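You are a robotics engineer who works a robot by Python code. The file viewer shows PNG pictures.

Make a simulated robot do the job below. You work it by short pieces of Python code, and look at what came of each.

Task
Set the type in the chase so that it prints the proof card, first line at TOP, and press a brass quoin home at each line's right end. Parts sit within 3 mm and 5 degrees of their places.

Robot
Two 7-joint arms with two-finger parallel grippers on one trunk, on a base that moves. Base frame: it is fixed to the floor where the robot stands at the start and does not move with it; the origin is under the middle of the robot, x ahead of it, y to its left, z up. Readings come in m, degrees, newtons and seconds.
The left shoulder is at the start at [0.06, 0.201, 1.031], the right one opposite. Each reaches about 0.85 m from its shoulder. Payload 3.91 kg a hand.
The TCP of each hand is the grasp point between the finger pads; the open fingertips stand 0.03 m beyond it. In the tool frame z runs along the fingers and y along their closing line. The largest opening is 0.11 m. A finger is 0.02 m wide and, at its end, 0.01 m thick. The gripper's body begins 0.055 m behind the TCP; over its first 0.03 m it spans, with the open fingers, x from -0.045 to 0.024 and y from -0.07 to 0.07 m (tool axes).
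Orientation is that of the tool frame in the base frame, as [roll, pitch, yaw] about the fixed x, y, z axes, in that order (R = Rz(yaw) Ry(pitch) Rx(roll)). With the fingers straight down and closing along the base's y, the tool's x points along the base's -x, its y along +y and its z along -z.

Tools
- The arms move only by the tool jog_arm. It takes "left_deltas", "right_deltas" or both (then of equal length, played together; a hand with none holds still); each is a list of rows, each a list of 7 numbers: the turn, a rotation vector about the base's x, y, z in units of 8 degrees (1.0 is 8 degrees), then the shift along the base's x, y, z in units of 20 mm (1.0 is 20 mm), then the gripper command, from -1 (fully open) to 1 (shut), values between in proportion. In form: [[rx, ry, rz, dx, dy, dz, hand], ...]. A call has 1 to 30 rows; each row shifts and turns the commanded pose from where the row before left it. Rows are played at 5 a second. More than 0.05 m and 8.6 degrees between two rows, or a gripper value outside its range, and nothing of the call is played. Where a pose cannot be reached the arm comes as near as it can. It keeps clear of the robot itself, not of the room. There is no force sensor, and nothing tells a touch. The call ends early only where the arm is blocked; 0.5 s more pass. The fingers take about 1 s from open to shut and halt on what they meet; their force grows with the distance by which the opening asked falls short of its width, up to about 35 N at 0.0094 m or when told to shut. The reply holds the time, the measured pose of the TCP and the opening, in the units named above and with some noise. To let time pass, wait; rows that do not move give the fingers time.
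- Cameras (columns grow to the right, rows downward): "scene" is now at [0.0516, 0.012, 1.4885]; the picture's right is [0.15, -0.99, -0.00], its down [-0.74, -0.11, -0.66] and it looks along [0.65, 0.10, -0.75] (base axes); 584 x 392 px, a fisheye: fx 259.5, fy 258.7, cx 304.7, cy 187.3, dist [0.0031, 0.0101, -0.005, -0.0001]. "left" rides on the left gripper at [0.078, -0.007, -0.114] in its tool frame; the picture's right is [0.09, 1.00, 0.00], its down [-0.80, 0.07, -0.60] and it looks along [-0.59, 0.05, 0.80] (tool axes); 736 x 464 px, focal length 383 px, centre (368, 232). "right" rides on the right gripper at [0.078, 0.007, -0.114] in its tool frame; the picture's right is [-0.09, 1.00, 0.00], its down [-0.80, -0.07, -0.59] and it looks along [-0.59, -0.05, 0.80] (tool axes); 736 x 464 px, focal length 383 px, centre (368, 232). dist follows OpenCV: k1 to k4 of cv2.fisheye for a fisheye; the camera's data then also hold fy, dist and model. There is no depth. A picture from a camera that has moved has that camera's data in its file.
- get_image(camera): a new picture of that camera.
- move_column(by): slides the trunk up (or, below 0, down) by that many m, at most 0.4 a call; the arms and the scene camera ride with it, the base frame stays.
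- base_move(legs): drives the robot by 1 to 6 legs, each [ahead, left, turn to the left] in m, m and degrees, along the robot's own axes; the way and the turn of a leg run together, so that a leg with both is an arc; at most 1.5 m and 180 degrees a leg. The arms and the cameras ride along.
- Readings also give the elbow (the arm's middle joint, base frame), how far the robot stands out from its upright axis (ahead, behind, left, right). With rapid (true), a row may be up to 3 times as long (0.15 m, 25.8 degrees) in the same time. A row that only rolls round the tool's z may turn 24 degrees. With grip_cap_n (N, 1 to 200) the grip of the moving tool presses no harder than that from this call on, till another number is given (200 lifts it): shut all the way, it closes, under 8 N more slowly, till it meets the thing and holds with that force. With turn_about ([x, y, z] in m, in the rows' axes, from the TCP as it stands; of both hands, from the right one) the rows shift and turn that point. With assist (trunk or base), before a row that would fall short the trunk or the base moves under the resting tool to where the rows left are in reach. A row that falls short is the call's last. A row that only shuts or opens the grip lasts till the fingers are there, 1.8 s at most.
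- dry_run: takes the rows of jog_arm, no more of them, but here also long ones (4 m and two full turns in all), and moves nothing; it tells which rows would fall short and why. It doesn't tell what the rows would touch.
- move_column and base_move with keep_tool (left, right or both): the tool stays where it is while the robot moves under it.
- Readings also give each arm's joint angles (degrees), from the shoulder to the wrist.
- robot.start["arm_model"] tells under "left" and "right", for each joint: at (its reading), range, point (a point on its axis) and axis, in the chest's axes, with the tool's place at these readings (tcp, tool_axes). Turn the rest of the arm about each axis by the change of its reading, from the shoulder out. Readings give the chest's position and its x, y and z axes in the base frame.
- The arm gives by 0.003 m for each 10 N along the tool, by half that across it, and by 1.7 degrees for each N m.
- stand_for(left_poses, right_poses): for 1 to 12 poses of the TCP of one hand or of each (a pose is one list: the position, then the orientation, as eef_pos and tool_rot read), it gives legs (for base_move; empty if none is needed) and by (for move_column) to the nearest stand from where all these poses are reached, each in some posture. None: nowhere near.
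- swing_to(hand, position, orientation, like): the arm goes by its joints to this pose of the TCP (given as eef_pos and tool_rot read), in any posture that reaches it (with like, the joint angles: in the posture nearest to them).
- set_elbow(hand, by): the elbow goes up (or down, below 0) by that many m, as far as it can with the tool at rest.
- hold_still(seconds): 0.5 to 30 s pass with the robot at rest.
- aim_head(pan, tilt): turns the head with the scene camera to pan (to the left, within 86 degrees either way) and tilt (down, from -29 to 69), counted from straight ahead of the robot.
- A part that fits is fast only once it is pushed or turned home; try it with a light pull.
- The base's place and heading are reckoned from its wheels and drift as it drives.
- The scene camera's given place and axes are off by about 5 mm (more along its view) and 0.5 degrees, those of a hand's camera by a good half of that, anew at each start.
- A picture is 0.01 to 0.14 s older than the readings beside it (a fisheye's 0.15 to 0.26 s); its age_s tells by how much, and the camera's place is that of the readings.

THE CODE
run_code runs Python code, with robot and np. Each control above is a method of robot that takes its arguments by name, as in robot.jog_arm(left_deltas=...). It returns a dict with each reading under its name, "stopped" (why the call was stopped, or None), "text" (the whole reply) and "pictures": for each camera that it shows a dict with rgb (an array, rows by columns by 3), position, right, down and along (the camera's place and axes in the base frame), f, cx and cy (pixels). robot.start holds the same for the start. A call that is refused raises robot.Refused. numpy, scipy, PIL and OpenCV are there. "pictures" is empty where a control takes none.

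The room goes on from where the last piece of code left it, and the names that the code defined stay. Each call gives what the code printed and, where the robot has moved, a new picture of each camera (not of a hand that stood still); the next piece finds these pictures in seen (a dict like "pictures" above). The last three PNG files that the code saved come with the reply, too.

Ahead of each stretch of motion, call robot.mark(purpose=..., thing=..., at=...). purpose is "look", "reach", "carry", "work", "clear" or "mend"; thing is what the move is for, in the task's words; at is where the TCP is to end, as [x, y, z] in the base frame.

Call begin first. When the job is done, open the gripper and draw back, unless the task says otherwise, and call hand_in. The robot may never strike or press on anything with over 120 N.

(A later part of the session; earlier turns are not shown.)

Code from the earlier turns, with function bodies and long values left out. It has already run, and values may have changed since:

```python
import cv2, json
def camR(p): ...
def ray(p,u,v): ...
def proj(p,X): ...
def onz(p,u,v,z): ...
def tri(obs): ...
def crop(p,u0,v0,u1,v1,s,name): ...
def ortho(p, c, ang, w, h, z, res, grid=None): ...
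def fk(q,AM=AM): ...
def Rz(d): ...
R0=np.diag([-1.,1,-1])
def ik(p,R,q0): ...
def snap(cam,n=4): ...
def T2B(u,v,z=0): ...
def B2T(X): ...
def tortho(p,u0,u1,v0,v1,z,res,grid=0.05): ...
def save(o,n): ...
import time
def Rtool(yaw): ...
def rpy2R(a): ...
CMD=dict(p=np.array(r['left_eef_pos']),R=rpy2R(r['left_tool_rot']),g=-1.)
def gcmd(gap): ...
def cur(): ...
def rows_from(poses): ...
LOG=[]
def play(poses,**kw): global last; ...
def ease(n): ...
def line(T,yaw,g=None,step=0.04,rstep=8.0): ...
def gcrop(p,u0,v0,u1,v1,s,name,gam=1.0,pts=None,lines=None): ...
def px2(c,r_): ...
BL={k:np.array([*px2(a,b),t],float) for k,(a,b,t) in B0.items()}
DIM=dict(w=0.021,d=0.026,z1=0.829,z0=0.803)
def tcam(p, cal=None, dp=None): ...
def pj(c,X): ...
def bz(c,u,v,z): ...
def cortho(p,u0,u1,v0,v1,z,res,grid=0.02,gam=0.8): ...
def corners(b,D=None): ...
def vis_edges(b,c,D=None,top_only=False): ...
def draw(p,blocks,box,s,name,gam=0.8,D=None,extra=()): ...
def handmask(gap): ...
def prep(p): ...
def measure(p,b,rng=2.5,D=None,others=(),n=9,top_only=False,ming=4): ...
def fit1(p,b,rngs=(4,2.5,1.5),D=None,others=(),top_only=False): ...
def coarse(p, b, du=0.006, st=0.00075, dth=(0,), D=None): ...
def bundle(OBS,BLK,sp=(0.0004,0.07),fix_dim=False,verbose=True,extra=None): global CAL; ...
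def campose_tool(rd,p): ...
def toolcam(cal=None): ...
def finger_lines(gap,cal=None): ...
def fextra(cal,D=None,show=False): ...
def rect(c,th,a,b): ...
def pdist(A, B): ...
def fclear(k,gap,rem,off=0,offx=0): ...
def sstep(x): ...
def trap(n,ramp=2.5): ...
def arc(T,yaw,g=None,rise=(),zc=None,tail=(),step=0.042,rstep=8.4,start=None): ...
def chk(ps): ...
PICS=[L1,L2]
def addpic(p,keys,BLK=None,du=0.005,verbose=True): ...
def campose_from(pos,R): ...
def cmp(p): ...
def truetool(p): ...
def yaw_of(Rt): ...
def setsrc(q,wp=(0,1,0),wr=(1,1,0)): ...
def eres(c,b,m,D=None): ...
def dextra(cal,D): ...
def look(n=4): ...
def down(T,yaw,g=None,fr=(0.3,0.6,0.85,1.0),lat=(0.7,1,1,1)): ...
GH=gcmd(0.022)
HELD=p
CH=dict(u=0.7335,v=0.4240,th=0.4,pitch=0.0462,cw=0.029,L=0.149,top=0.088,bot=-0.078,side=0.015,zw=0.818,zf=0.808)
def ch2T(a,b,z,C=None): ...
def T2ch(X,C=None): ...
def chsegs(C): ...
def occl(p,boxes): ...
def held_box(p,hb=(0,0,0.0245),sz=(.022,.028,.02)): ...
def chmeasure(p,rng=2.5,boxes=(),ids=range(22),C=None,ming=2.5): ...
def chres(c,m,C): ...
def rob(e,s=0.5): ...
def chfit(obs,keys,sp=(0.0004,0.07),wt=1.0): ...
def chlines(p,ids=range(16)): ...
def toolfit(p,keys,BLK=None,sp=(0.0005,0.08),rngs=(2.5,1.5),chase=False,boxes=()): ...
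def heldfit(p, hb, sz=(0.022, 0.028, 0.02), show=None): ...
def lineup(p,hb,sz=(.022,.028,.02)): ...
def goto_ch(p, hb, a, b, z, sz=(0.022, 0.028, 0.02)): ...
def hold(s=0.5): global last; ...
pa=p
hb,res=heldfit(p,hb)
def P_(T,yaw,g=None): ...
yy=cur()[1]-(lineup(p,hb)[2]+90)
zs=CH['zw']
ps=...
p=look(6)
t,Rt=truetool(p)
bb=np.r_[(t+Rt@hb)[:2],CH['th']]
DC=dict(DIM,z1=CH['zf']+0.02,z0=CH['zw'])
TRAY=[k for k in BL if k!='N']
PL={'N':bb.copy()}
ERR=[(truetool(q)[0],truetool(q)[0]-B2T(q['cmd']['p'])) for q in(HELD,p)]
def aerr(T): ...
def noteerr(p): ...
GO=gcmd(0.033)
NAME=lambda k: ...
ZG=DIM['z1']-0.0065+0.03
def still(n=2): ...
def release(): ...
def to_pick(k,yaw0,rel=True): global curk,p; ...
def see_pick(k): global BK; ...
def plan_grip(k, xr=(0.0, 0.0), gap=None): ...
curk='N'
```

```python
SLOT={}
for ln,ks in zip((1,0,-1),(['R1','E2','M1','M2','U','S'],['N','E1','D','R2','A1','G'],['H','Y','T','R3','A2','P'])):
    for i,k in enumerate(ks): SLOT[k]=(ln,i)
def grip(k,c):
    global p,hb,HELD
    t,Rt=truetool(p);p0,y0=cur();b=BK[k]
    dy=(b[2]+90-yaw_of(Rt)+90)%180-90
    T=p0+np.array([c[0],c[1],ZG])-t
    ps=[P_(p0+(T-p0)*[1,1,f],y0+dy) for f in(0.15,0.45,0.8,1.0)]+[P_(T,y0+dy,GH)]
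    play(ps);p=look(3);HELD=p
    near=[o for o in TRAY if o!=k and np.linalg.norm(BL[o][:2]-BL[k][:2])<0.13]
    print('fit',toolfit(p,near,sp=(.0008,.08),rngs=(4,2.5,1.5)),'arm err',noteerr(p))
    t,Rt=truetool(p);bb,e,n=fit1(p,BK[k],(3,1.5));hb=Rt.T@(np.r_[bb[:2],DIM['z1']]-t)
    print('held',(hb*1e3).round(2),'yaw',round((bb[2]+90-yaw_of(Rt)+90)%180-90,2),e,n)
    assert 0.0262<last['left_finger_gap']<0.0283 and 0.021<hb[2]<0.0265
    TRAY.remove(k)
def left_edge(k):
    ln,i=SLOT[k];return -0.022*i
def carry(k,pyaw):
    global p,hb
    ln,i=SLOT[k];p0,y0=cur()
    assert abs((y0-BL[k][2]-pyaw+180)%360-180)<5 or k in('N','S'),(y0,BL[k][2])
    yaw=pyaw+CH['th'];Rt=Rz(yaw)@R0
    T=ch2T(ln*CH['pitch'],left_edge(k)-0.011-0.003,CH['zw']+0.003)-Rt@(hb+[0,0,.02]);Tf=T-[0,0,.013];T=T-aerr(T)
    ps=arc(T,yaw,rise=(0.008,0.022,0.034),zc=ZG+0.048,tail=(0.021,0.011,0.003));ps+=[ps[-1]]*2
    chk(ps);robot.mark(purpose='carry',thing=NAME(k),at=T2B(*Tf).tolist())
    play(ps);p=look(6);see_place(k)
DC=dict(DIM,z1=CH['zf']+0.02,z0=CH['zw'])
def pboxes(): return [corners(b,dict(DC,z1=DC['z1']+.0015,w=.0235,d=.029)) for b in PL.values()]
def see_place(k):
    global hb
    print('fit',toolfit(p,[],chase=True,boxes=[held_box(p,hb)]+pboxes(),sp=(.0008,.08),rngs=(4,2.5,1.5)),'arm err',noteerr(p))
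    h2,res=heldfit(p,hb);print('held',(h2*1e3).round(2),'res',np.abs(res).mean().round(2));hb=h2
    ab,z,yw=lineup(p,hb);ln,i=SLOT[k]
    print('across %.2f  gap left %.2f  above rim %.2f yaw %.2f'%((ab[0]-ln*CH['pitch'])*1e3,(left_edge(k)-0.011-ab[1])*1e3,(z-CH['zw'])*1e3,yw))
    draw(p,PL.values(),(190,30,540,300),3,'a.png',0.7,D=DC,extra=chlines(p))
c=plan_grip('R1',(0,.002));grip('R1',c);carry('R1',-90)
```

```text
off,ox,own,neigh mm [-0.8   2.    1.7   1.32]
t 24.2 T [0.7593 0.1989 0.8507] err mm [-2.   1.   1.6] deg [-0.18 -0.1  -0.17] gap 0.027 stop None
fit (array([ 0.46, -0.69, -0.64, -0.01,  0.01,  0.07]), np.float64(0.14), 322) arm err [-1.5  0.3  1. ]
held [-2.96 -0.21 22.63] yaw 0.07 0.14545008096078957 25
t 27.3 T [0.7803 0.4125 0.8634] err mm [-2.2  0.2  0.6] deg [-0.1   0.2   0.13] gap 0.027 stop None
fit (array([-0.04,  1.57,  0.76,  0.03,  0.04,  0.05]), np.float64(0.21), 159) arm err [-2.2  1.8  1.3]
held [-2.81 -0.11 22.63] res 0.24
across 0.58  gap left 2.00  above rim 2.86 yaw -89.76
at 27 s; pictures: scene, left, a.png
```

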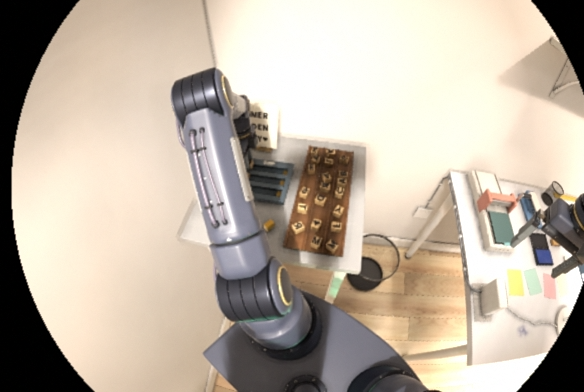

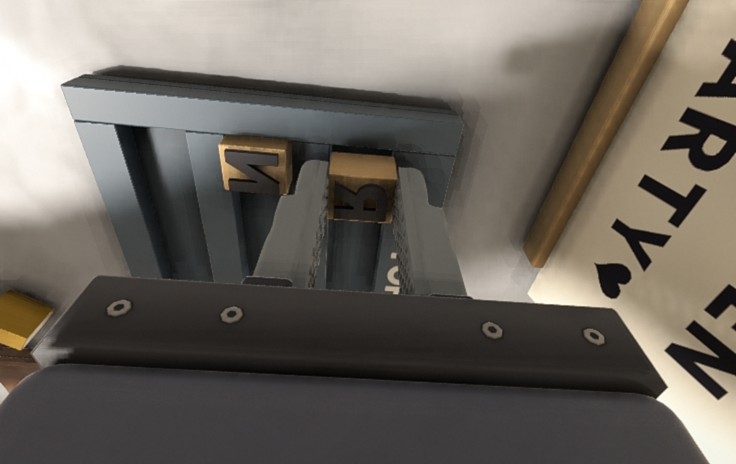

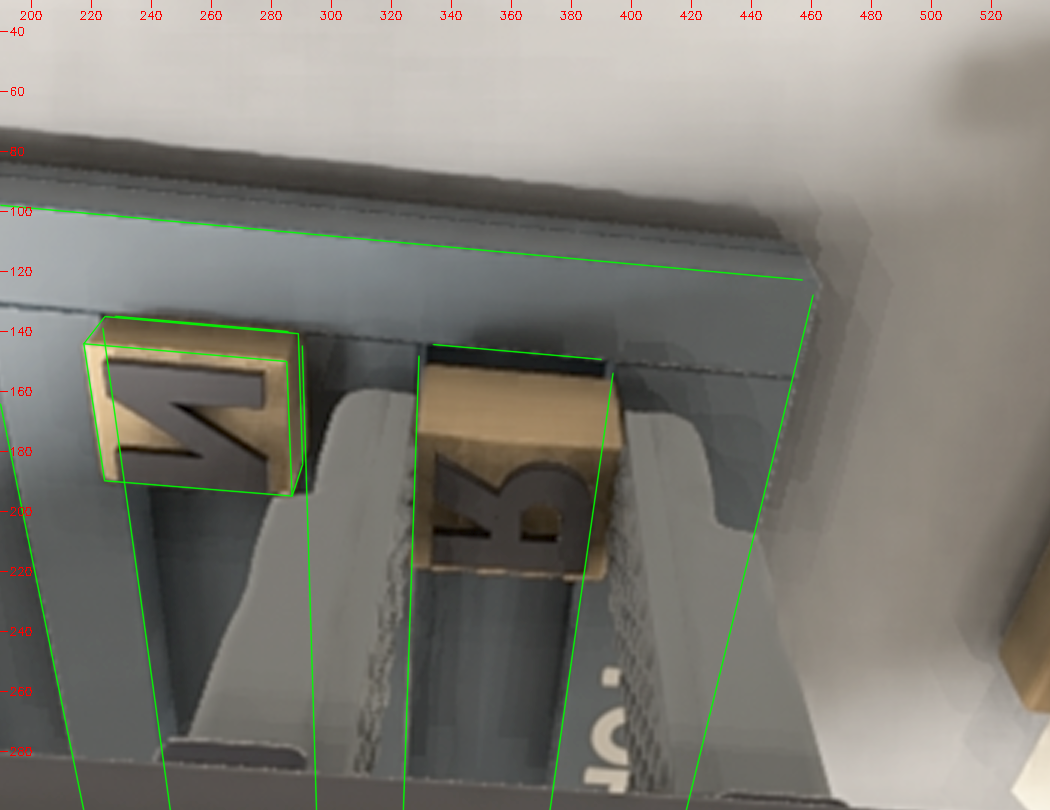

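```python
time.sleep(0.6);p=look(6);print(p['age_s'],p['given']['position'],PICS[-2]['given']['position']);see_place('R1')
```

```text
0.088 [0.8996 0.1823 0.9794] [0.8996 0.1823 0.9794]
fit (array([-0.04,  1.57,  0.75,  0.03,  0.04,  0.05]), np.float64(0.21), 159) arm err [-2.2  1.8  1.3]
held [-2.8  -0.11 22.63] res 0.22
across 0.58  gap left 2.01  above rim 2.86 yaw -89.76
at 27 s; pictures: a.png
```

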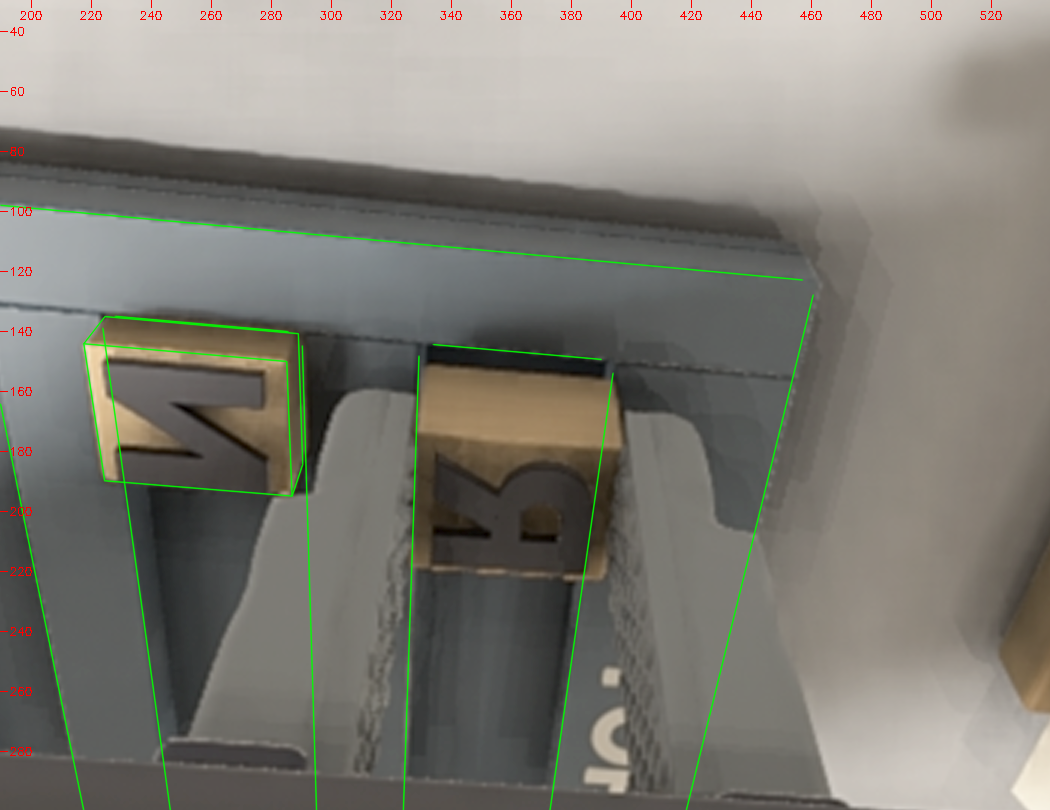

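```python
hold(0.5);p=look(6);see_place('R1')
```

```text
t 27.8 err [-2.1  0.1  0.7] 0.027
fit (array([-0.04,  1.48,  0.77,  0.03,  0.05,  0.06]), np.float64(0.21), 157) arm err [-2.2  1.6  1.4]
held [-2.79 -0.16 22.63] res 0.24
across 0.57  gap left 2.19  above rim 2.98 yaw -89.75
at 28 s; pictures: scene, a.png
```

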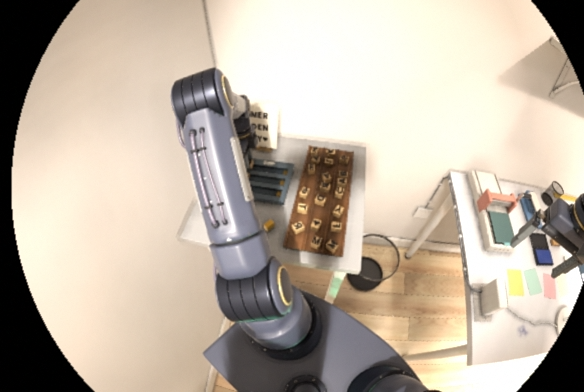

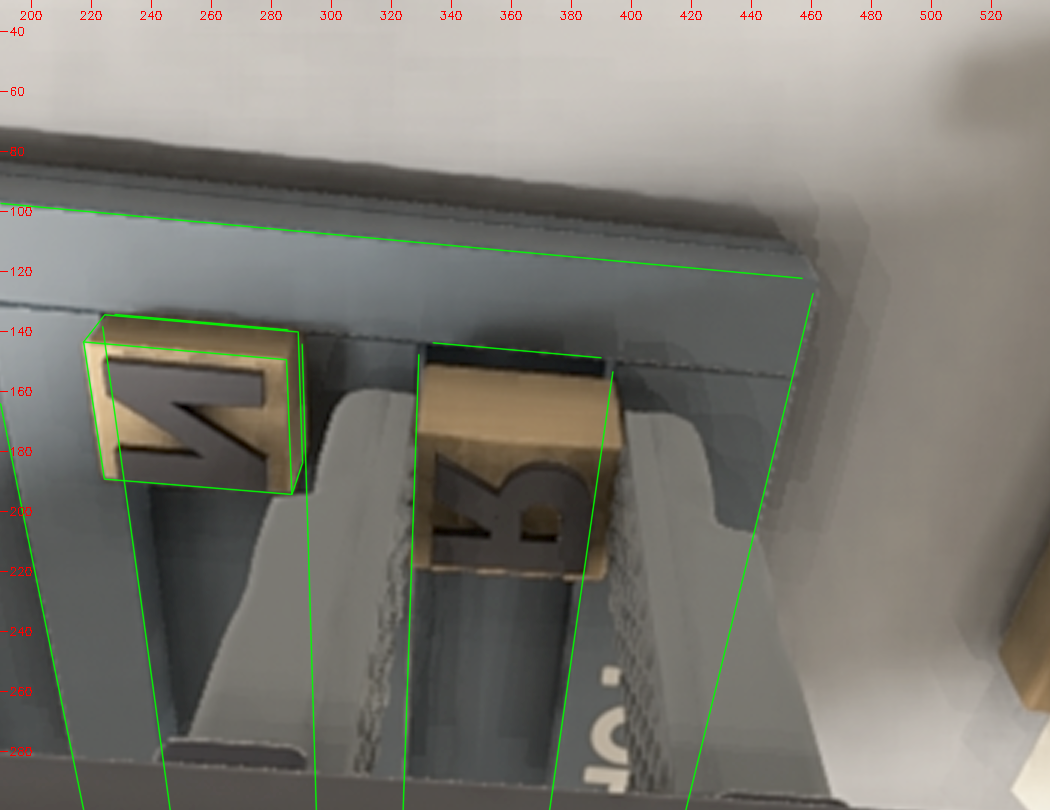

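```python
def slip(pa,pb):
    c=toolcam();q=pj(c,hb);u,v=int(q[0]),int(q[1]);prep(pa);prep(pb)
    f=lambda x:(lambda a:(a-cv2.GaussianBlur(a,(0,0),4)))(np.log(x['rgb'][...,0].astype(np.float32)+10))
    A,B=f(pa),f(pb);m=cv2.matchTemplate(B[v-34:v+34,u-30:u+30],A[v-22:v+22,u-24:u+24],cv2.TM_CCOEFF_NORMED)
    j,i=np.unravel_index(m.argmax(),m.shape);sub=lambda a,b,c:0.5*(a-c)/(a-2*b+c)
    if 0<j<m.shape[0]-1 and 0<i<m.shape[1]-1: return np.array([i-6+sub(*m[j,i-1:i+2]),j-12+sub(*m[j-1:j+2,i]),m.max()])
    return np.array([i-6,j-12,m.max()])
def place(k,over=0.0002):
    global p
    ln,i=SLOT[k];a=ln*CH['pitch'];bf=left_edge(k)-0.011;ab,z,yw=lineup(p,hb)
    yy=cur()[1]-((yw+90+90)%180-90);zs=CH['zw'];bi=min(ab[1],bf-0.0015);ph=p
    ps=[P_(goto_ch(p,hb,a,bi,z),yy) for z in(zs+.002,zs+.0005,zs-.002,zs-.006,CH['zf']+0.0004)]+[P_(goto_ch(p,hb,a,bf+over,CH['zf']+.0001),yy)]*2
    play(ps);p=look(4)
    print('fit',toolfit(p,[],chase=True,boxes=[held_box(p,hb)]+pboxes(),sp=(.0008,.08),rngs=(4,2.5,1.5)),'arm err',noteerr(p))
    ab,z,yw=lineup(p,hb);s=slip(ph,p)
    print('SEAT across %.2f gap left %.2f above floor %.2f yaw %.2f slip px'%((ab[0]-a)*1e3,(bf-ab[1])*1e3,(z-CH['zf'])*1e3,yw),s.round(2))
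    PL[k]=np.r_[ch2T(a,min(ab[1],bf),0)[:2],CH['th']]
    draw(p,PL.values(),(230,60,500,290),4,'b.png',0.7,D=DC,extra=chlines(p))
    assert abs(z-CH['zf'])<0.0012 and abs(s[1])<2.2 and abs(bf-ab[1])<0.0012,'check the seat'
place('R1')
to_pick('E2',-83);c=plan_grip('E2',(-.0007,-.0003))
```

```text
t 29.6 T [0.7808 0.4159 0.8509] err mm [-1.1  1.2  1.4] deg [-0.4   0.2  -0.02] gap 0.027 stop None
fit (array([-0.7 , -0.02, -0.12,  0.01,  0.03,  0.02]), np.float64(0.22), 125) arm err [-1.8  1.2  1.3]
SEAT across 0.28 gap left 0.35 above floor -0.03 yaw -90.19 slip px [ 0.05 -0.02  0.99]
t 30.4 T [0.7806 0.4161 0.8509] err mm [-1.3  1.3  1.4] deg [-0.3  -0.3  -0.01] gap 0.0332 stop None
t 33.1 T [0.8027 0.1974 0.8633] err mm [-2.9  0.4  0.8] deg [-0.2  -0.02 -0.04] gap 0.0332 stop None
fit (array([ 1.13,  0.38, -0.53,  0.02,  0.  ,  0.06]), np.float64(0.16), 289) arm err [-1.7  0.8  0.3]
P [-0.1  -0.07  0.3 ] 0.09 36
E2 [ 0.02 -0.74 -7.51] 0.03 6
off,ox,own,neigh mm [ 0.   -0.3   2.6   3.19]
at 33 s; pictures: scene, left, b.png, a.png
```

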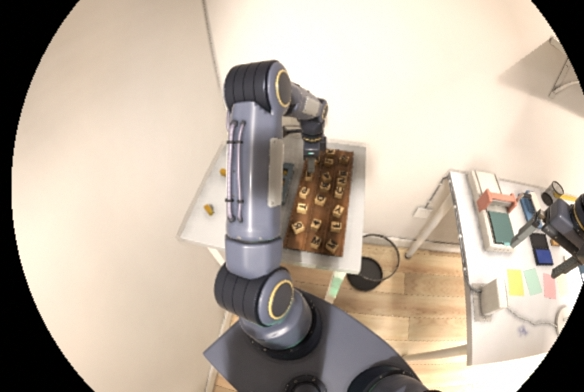

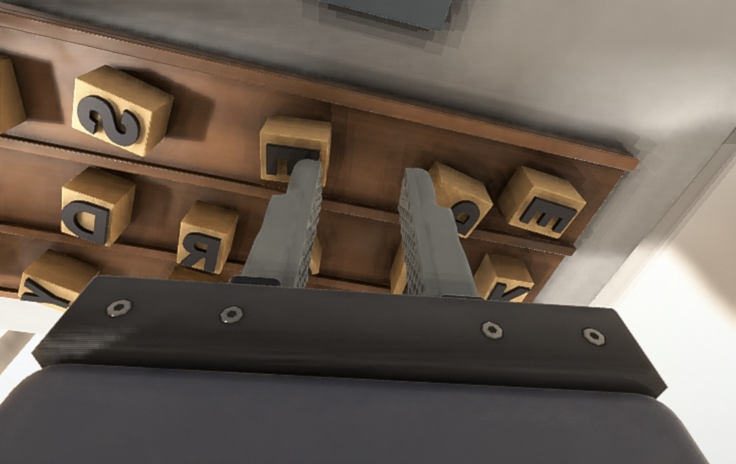

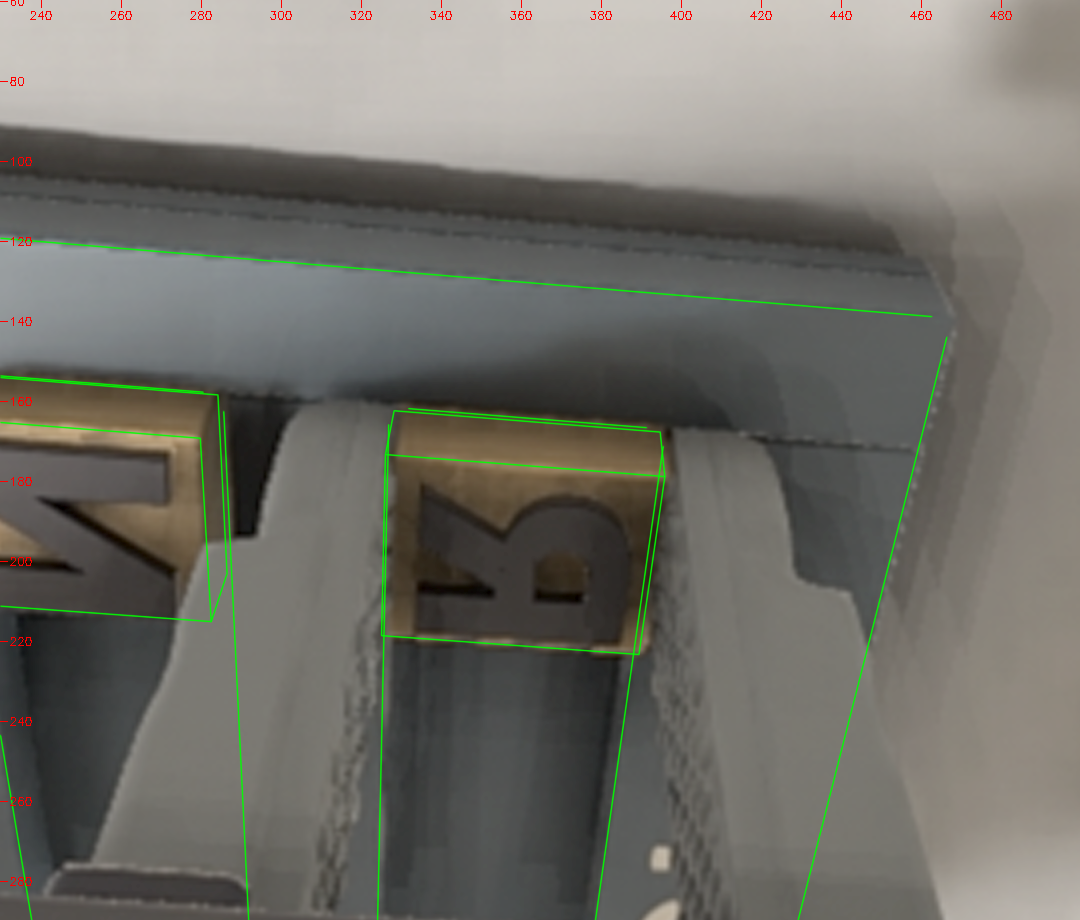

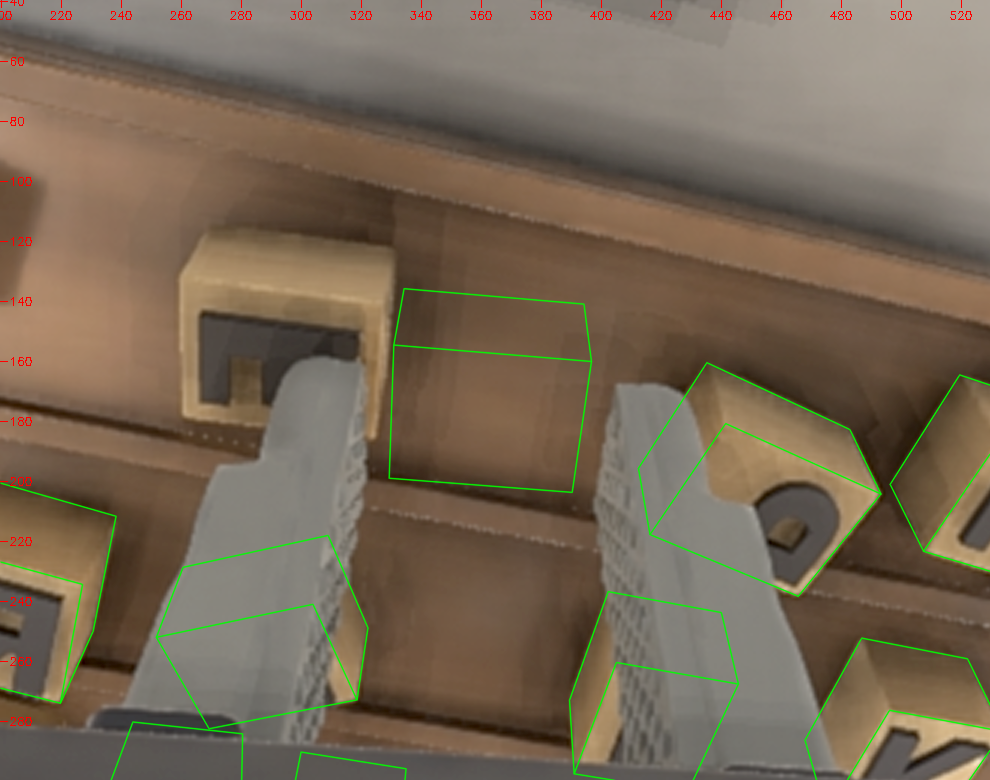

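```python
draw(HELD,[BL[k] for k in('E2','P','E1','A1','R2','S')],(200,60,620,300),3,'a.png',0.7)
gcrop(HELD,380,140,560,290,6,'b.png',0.7)
save(cortho(p,0.68,0.92,0.11,0.24,DIM['z1'],0.0002,0.01),'c.png')
```

```text
at 33 s; pictures: a.png, b.png, c.png
```

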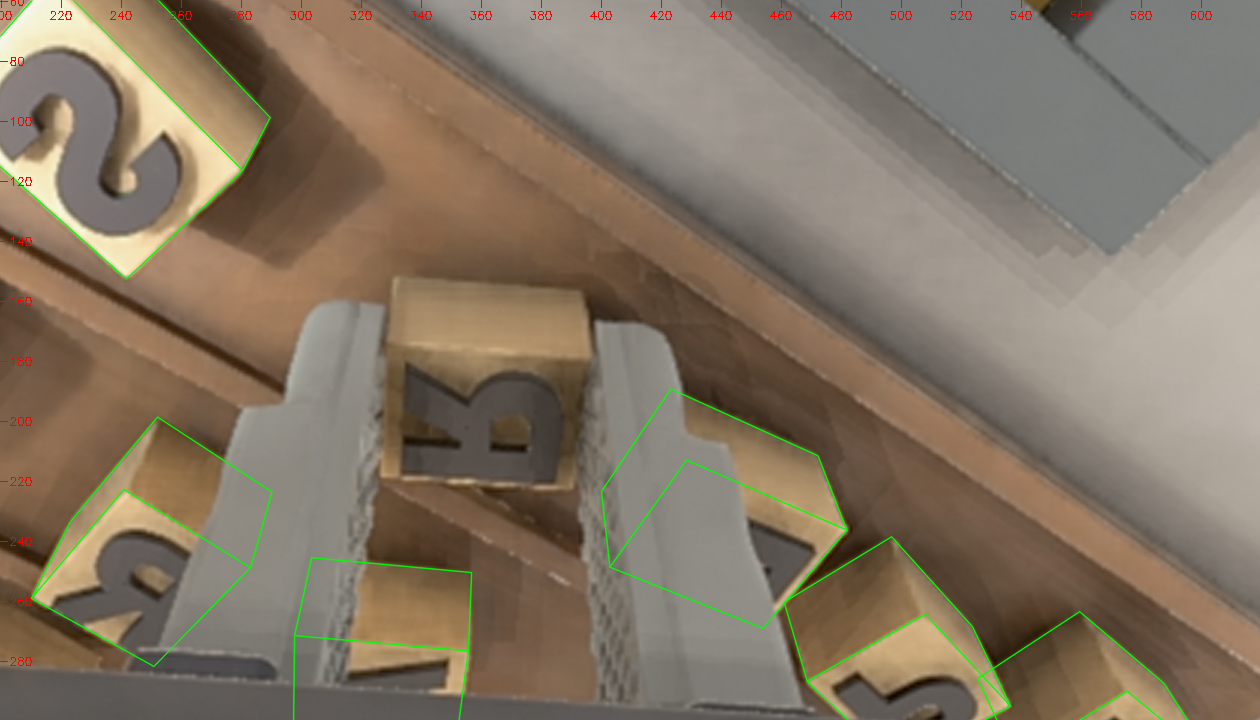

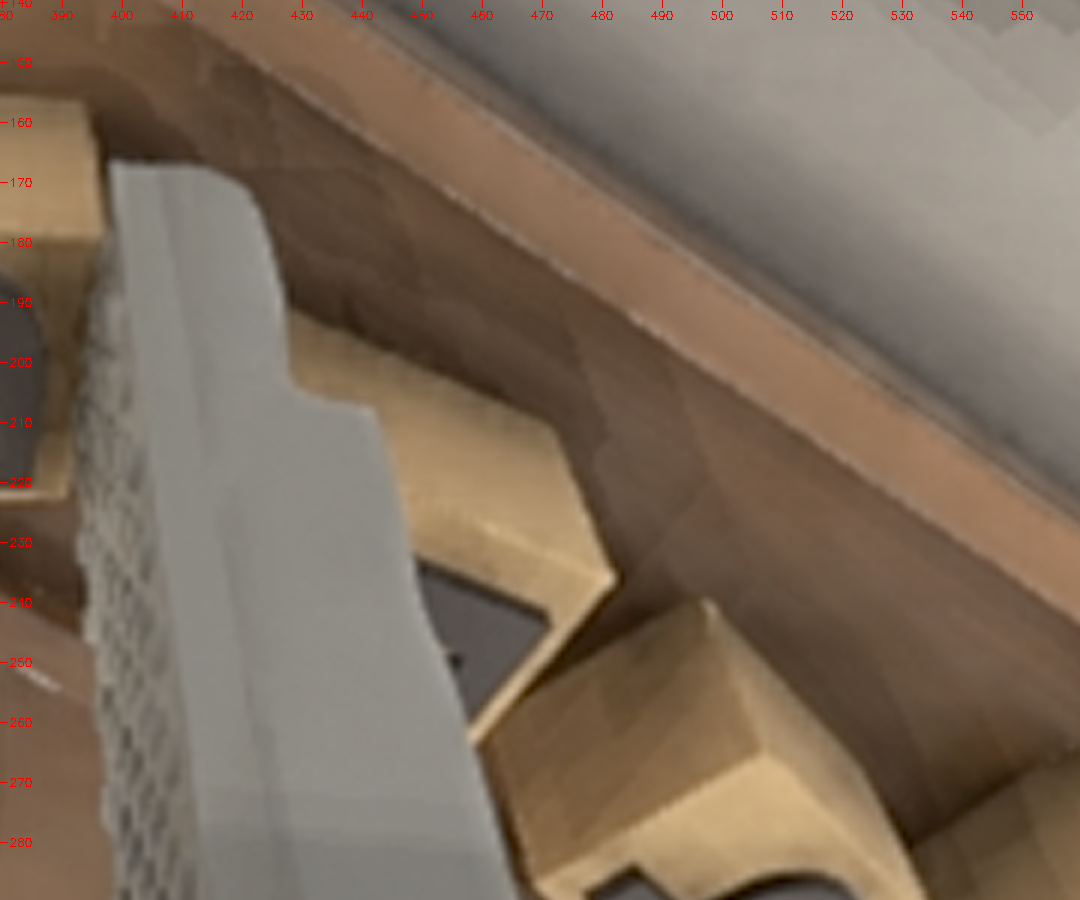

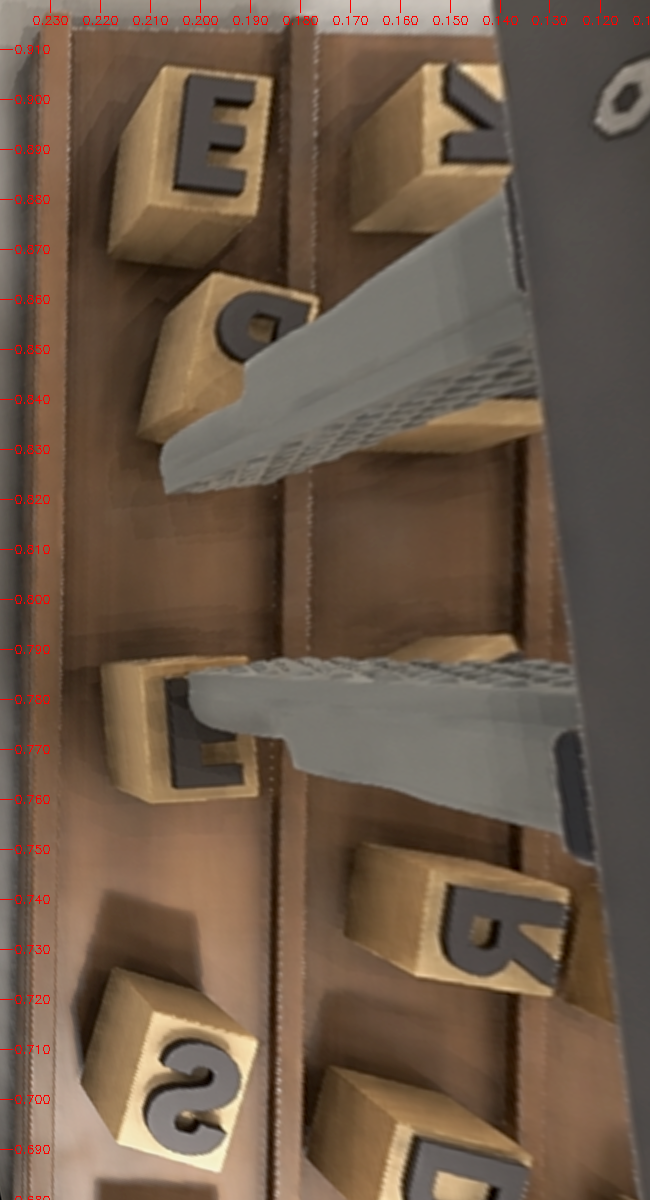

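```python
b,e,n=fit1(p,np.array([0.7742,0.2005,183.]),(4,2.5,1.5));print(b,e,n);BL['E2']=b
def see_pick(k):
    global BK
    near=[o for o in TRAY if np.linalg.norm(BL[o][:2]-BL[k][:2])<0.13]
    print('fit',toolfit(p,near,sp=(.0008,.08),rngs=(4,2.5,1.5)),'arm err',noteerr(p))
    BK=dict(BL);ok=False
    for o in near:
        if np.linalg.norm(BL[o][:2]-BL[k][:2])<0.055:
            b,e,n=fit1(p,BL[o],(2.5,1.5),others=[BL[x] for x in near if x!=o]);print(o,((b-BL[o])*[1e3,1e3,1]).round(2),round(e,2),n)
            if n>=30 and e<.35: BK[o]=b;ok|=(o==k and n>=40)
    draw(p,[BK[o] for o in near],(200,40,530,300),3,'a.png',0.7)
    if not ok: print('TARGET NOT CONFIRMED')
    return ok
T=np.array([b[0],b[1],ZG+0.013]);T=T-aerr(T);p0,y0=cur()
robot.mark(purpose='reach',thing='type E',at=T2B(b[0],b[1],ZG).tolist())
ps=[P_(p0+(T-p0)*f+[0,0,h],y0+(b[2]-270-y0)*f) for f,h in((.2,.002),(.55,.003),(.85,.002),(1,0),(1,0),(1,0))]
play(ps);p=look(4);print(see_pick('E2'));c=plan_grip('E2',(-.0007,-.0003))
```

```text
[  0.774    0.2001 183.785 ] 0.1721290602033255 46
t 34.7 T [0.7746 0.2013 0.8635] err mm [-0.8  1.1  0.8] deg [-0.21  0.19  0.11] gap 0.0332 stop None
fit (array([ 0.22, -0.61, -0.42, -0.02, -0.01,  0.03]), np.float64(0.15), 376) arm err [-0.5  0.5  0.5]
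E2 [0.04 0.01 0.61] 0.12 52
True
off,ox,own,neigh mm [ 0.  -0.3  2.6 10. ]
at 35 s; pictures: scene, left, a.png
```

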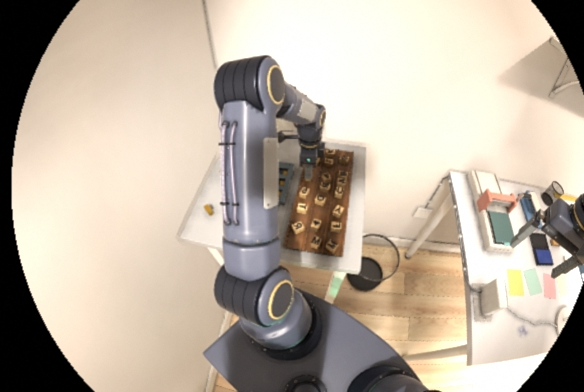

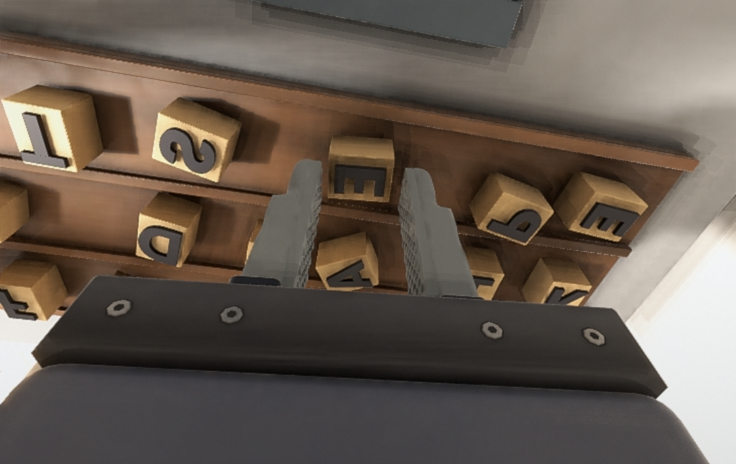

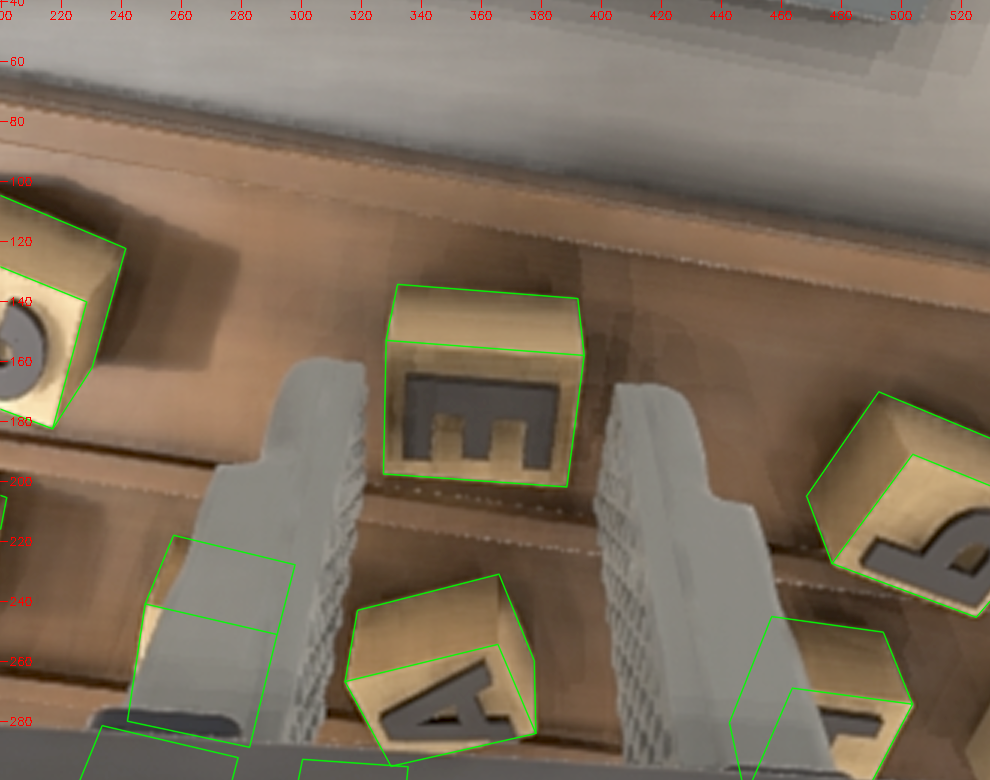

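```python
grip('E2',c);carry('E2',90)
```

```text
t 36.7 T [0.7733 0.2006 0.8517] err mm [-1.3  0.7  1.2] deg [-0.21  0.08  0.16] gap 0.027 stop None
fit (array([ 0.21, -0.14, -1.31,  0.  ,  0.05,  0.08]), np.float64(0.14), 301) arm err [-1.   0.6 -0.1]
held [-0.49 -0.05 22.94] yaw -0.33 0.07989581296567679 29
t 42.8 T [0.7803 0.3864 0.8648] err mm [-1.1  0.2  1.6] deg [-0.3   0.1  -0.17] gap 0.027 stop None
t 43.1 T [0.7802 0.3863 0.8649] err mm [-1.2  0.1  1.7] deg [-0.3   0.1  -0.17] gap 0.027 stop None
fit (array([-0.74, -0.17, -0.01,  0.05,  0.05,  0.13]), np.float64(0.28), 217) arm err [-2.2  0.   1.7]
held [-0.41  0.15 22.94] res 0.2
across -0.33  gap left 4.78  above rim 3.40 yaw 89.99
at 43 s; pictures: scene, left, a.png
```

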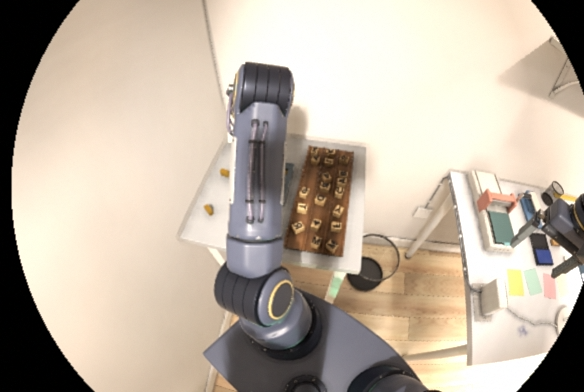

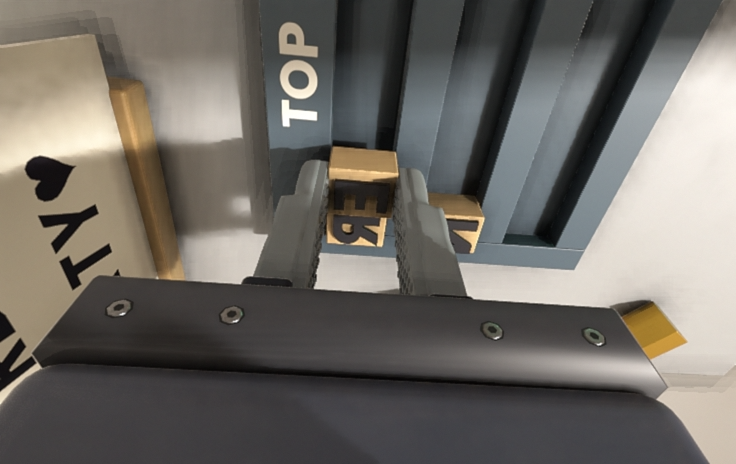

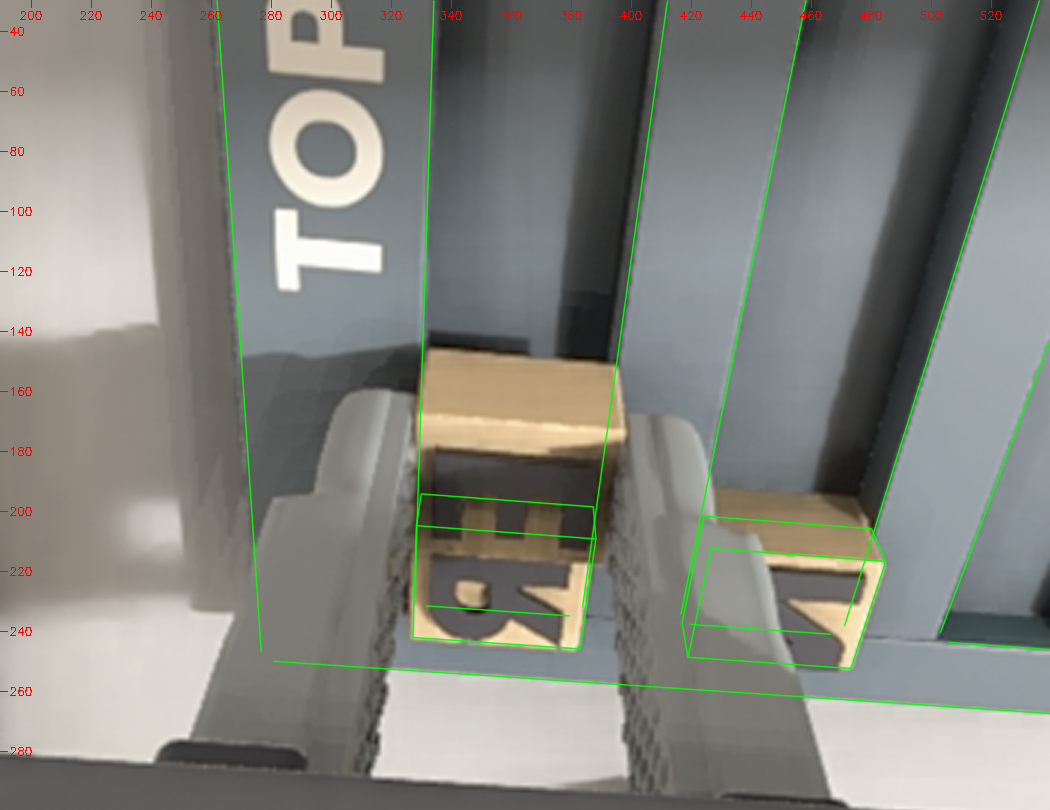

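```python
place('E2',0.0006)
print(to_pick('M1',76));c=plan_grip('M1',(-.0007,-.0003))
```

```text
t 44.7 T [0.7787 0.3922 0.8519] err mm [-3.   0.6  2.4] deg [-0.4   0.1  -0.18] gap 0.027 stop None
fit (array([ 0.57, -0.86, -0.67,  0.02,  0.01,  0.13]), np.float64(0.29), 211) arm err [-2.7 -0.2  1.8]
SEAT across -0.44 gap left -0.25 above floor 0.15 yaw 89.95 slip px [ 0.01 -0.    0.99]
t 45.5 T [0.7798 0.3928 0.851 ] err mm [-1.9  1.2  1.5] deg [ 0.2   0.2  -0.17] gap 0.0333 stop None
t 49.4 T [0.5362 0.1426 0.8644] err mm [-1.7  0.6  1.5] deg [ 0.19 -0.05  0.09] gap 0.0333 stop None
fit (array([ 0.11, -0.79, -1.14, -0.03,  0.03, -0.05]), np.float64(0.15), 319) arm err [-1.6 -0.2  0.3]
M1 [ 0.05 -0.1  -1.08] 0.12 47
M2 [-0.06 -0.08  0.86] 0.17 54
True
off,ox,own,neigh mm [ 0.   -0.3   2.65 10.  ]
at 49 s; pictures: scene, left, b.png, a.png
```

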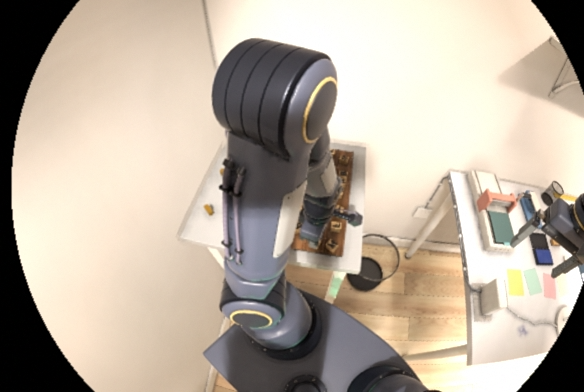

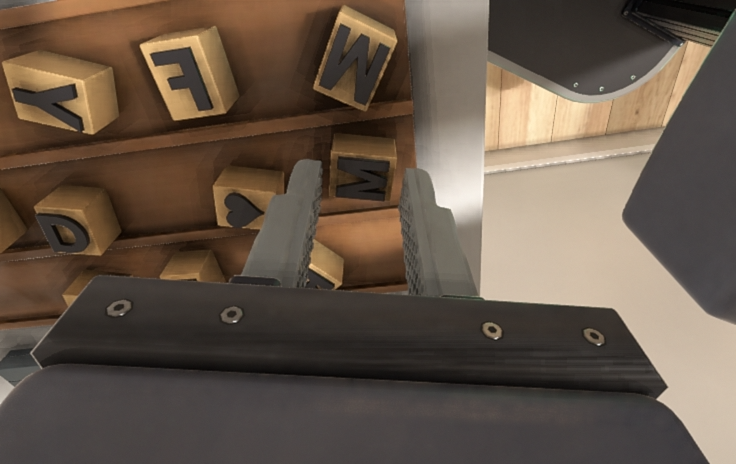

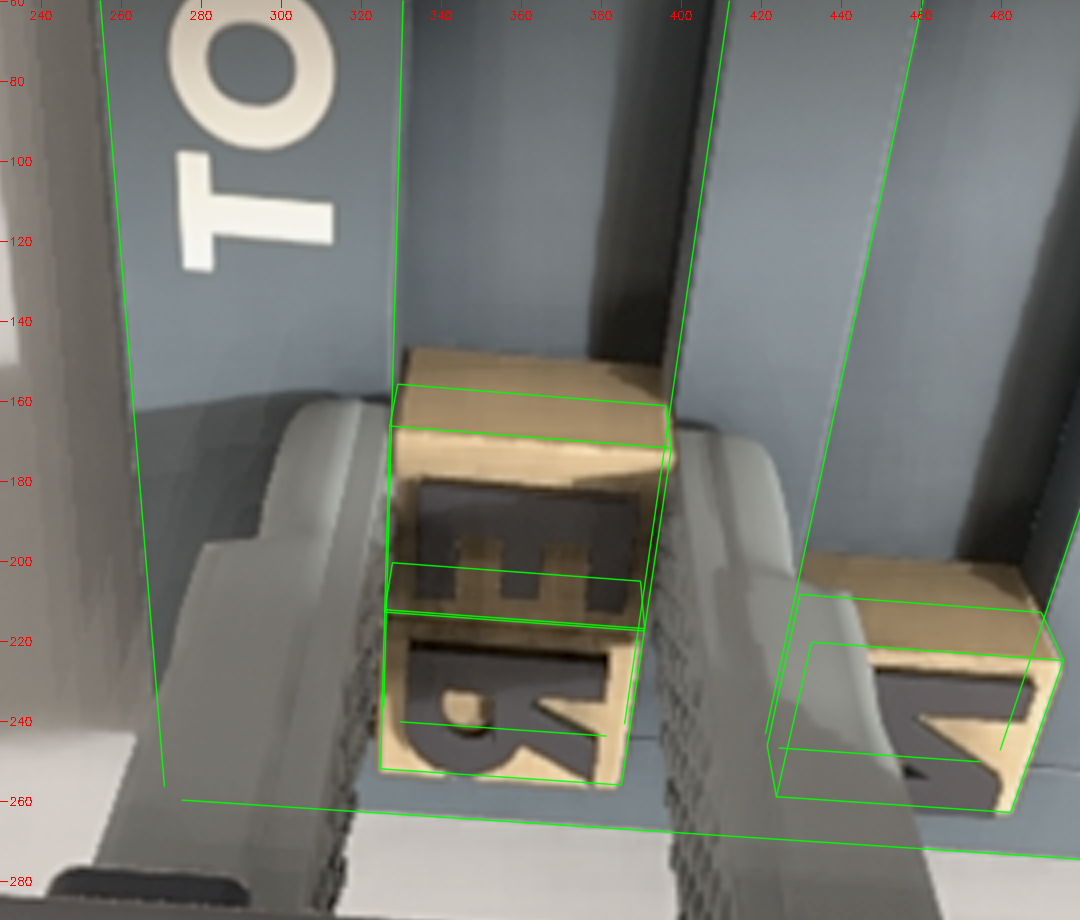

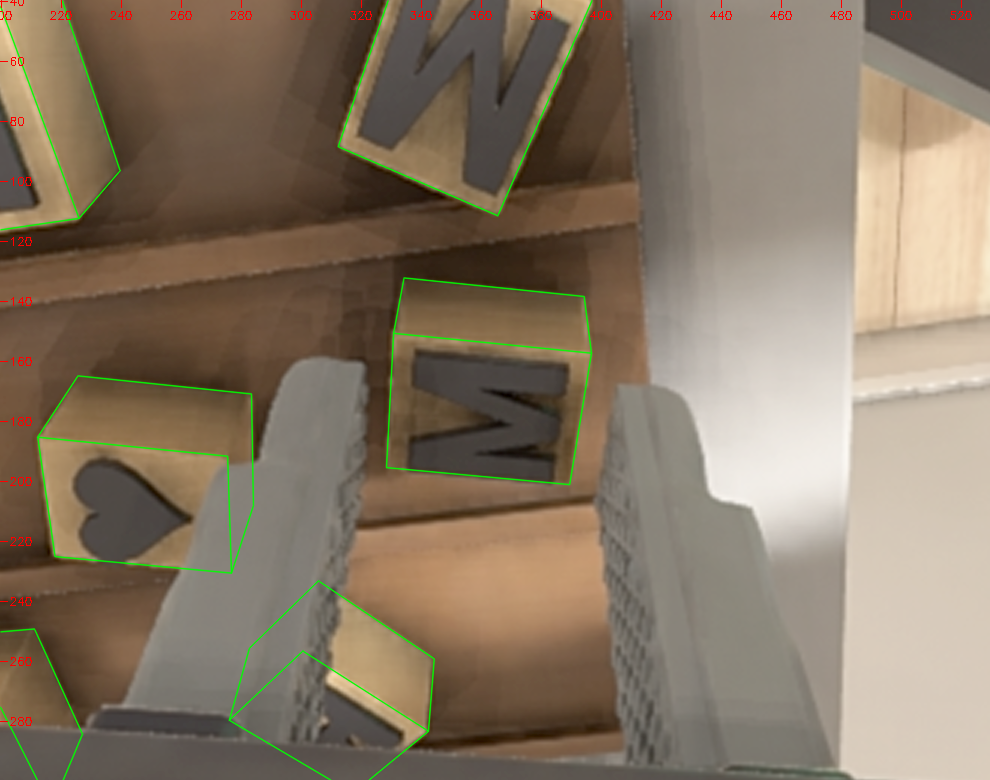

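```python
def place(k,over=0.0006):
    global p
    ln,i=SLOT[k];a=ln*CH['pitch'];bf=left_edge(k)-0.011;ab,z,yw=lineup(p,hb)
    assert abs(ab[0]-a)<0.002 and 0.0005<bf-ab[1]<0.007 and z>CH['zw']+0.001,'line-up'
    aa=a+np.clip(0.35*(a-ab[0]),-.0003,.0003)+0.00005
    yy=cur()[1]-((yw+90+90)%180-90);zs=CH['zw'];bi=min(ab[1],bf-0.0015);ph=p
    ps=[P_(goto_ch(p,hb,aa,bi,z),yy) for z in(zs+.002,zs+.0005,zs-.002,zs-.006,CH['zf']+0.0004)]+[P_(goto_ch(p,hb,aa,bf+over,CH['zf']+.0001),yy)]*2
    play(ps);p=look(4)
    print('fit',toolfit(p,[],chase=True,boxes=[held_box(p,hb)]+pboxes(),sp=(.0008,.08),rngs=(4,2.5,1.5)),'arm err',noteerr(p))
    ab,z,yw=lineup(p,hb);s=slip(ph,p)
    print('SEAT across %.2f gap left %.2f above floor %.2f yaw %.2f slip px'%((ab[0]-a)*1e3,(bf-ab[1])*1e3,(z-CH['zf'])*1e3,yw),s.round(2))
    PL[k]=np.r_[ch2T(a,min(ab[1],bf),0)[:2],CH['th']]
    draw(p,PL.values(),(200,20,530,290),3,'b.png',0.7,D=DC,extra=chlines(p))
    assert abs(z-CH['zf'])<0.0012 and abs(s[1])<2.2 and abs(bf-ab[1])<0.0012,'check the seat'
def cycle(k,pyaw,nxt,nyaw,xr=(-.0006,-.0004)):
    c=plan_grip(k,xr);grip(k,c);carry(k,pyaw);place(k)
    if nxt: print('confirmed',to_pick(nxt,nyaw))
cycle('M1',90,'M2',-34)
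```

```text
off,ox,own,neigh mm [ 0.   -0.4   2.65 10.  ]
t 51.2 T [0.5375 0.1423 0.85  ] err mm [-0.2  1.  -0.6] deg [ 0.29 -0.08  0.06] gap 0.0271 stop None
fit (array([-0.35, -0.25,  0.12, -0.02, -0.  ,  0.  ]), np.float64(0.19), 241) arm err [-0.6  0.7 -0.5]
held [ 0.93  0.02 22.64] yaw -0.53 0.15946104225593957 27
t 55.5 T [0.7802 0.3681 0.8643] err mm [-1.3  1.3  1.7] deg [-0.1   0.4  -0.17] gap 0.0271 stop None
fit (array([-0.6 , -0.33,  0.11,  0.04,  0.05,  0.11]), np.float64(0.22), 215) arm err [-2.1  1.1  1.8]
held [ 0.86  0.12 22.64] res 0.18
across -0.17  gap left 2.31  above rim 3.21 yaw 89.99
t 57.0 T [0.7796 0.3689 0.8494] err mm [-2.2 -0.8  0.3] deg [-0.2   0.4  -0.18] gap 0.0271 stop None
fit (array([0.44, 0.07, 1.12, 0.08, 0.06, 0.1 ]), np.float64(0.26), 216) arm err [-2.  -0.6  1.5]
SEAT across 0.21 gap left 1.09 above floor -0.18 yaw 89.93 slip px [-0.02 -0.    0.99]
t 57.9 T [0.7794 0.3688 0.8493] err mm [-2.4 -0.9  0.2] deg [-0.   -0.2  -0.18] gap 0.0333 stop None
t 63.2 T [0.531  0.0956 0.8649] err mm [-1.9  0.4  0.9] deg [-0.25  0.16 -0.07] gap 0.0333 stop None
fit (array([ 0.15,  0.17, -0.62, -0.01,  0.01, -0.02]), np.float64(0.19), 201) arm err [-1.8  0.5  0.3]
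M2 [-0.05 -0.01  1.02] 0.12 48
confirmed True
at 63 s; pictures: scene, left, b.png, a.png
```

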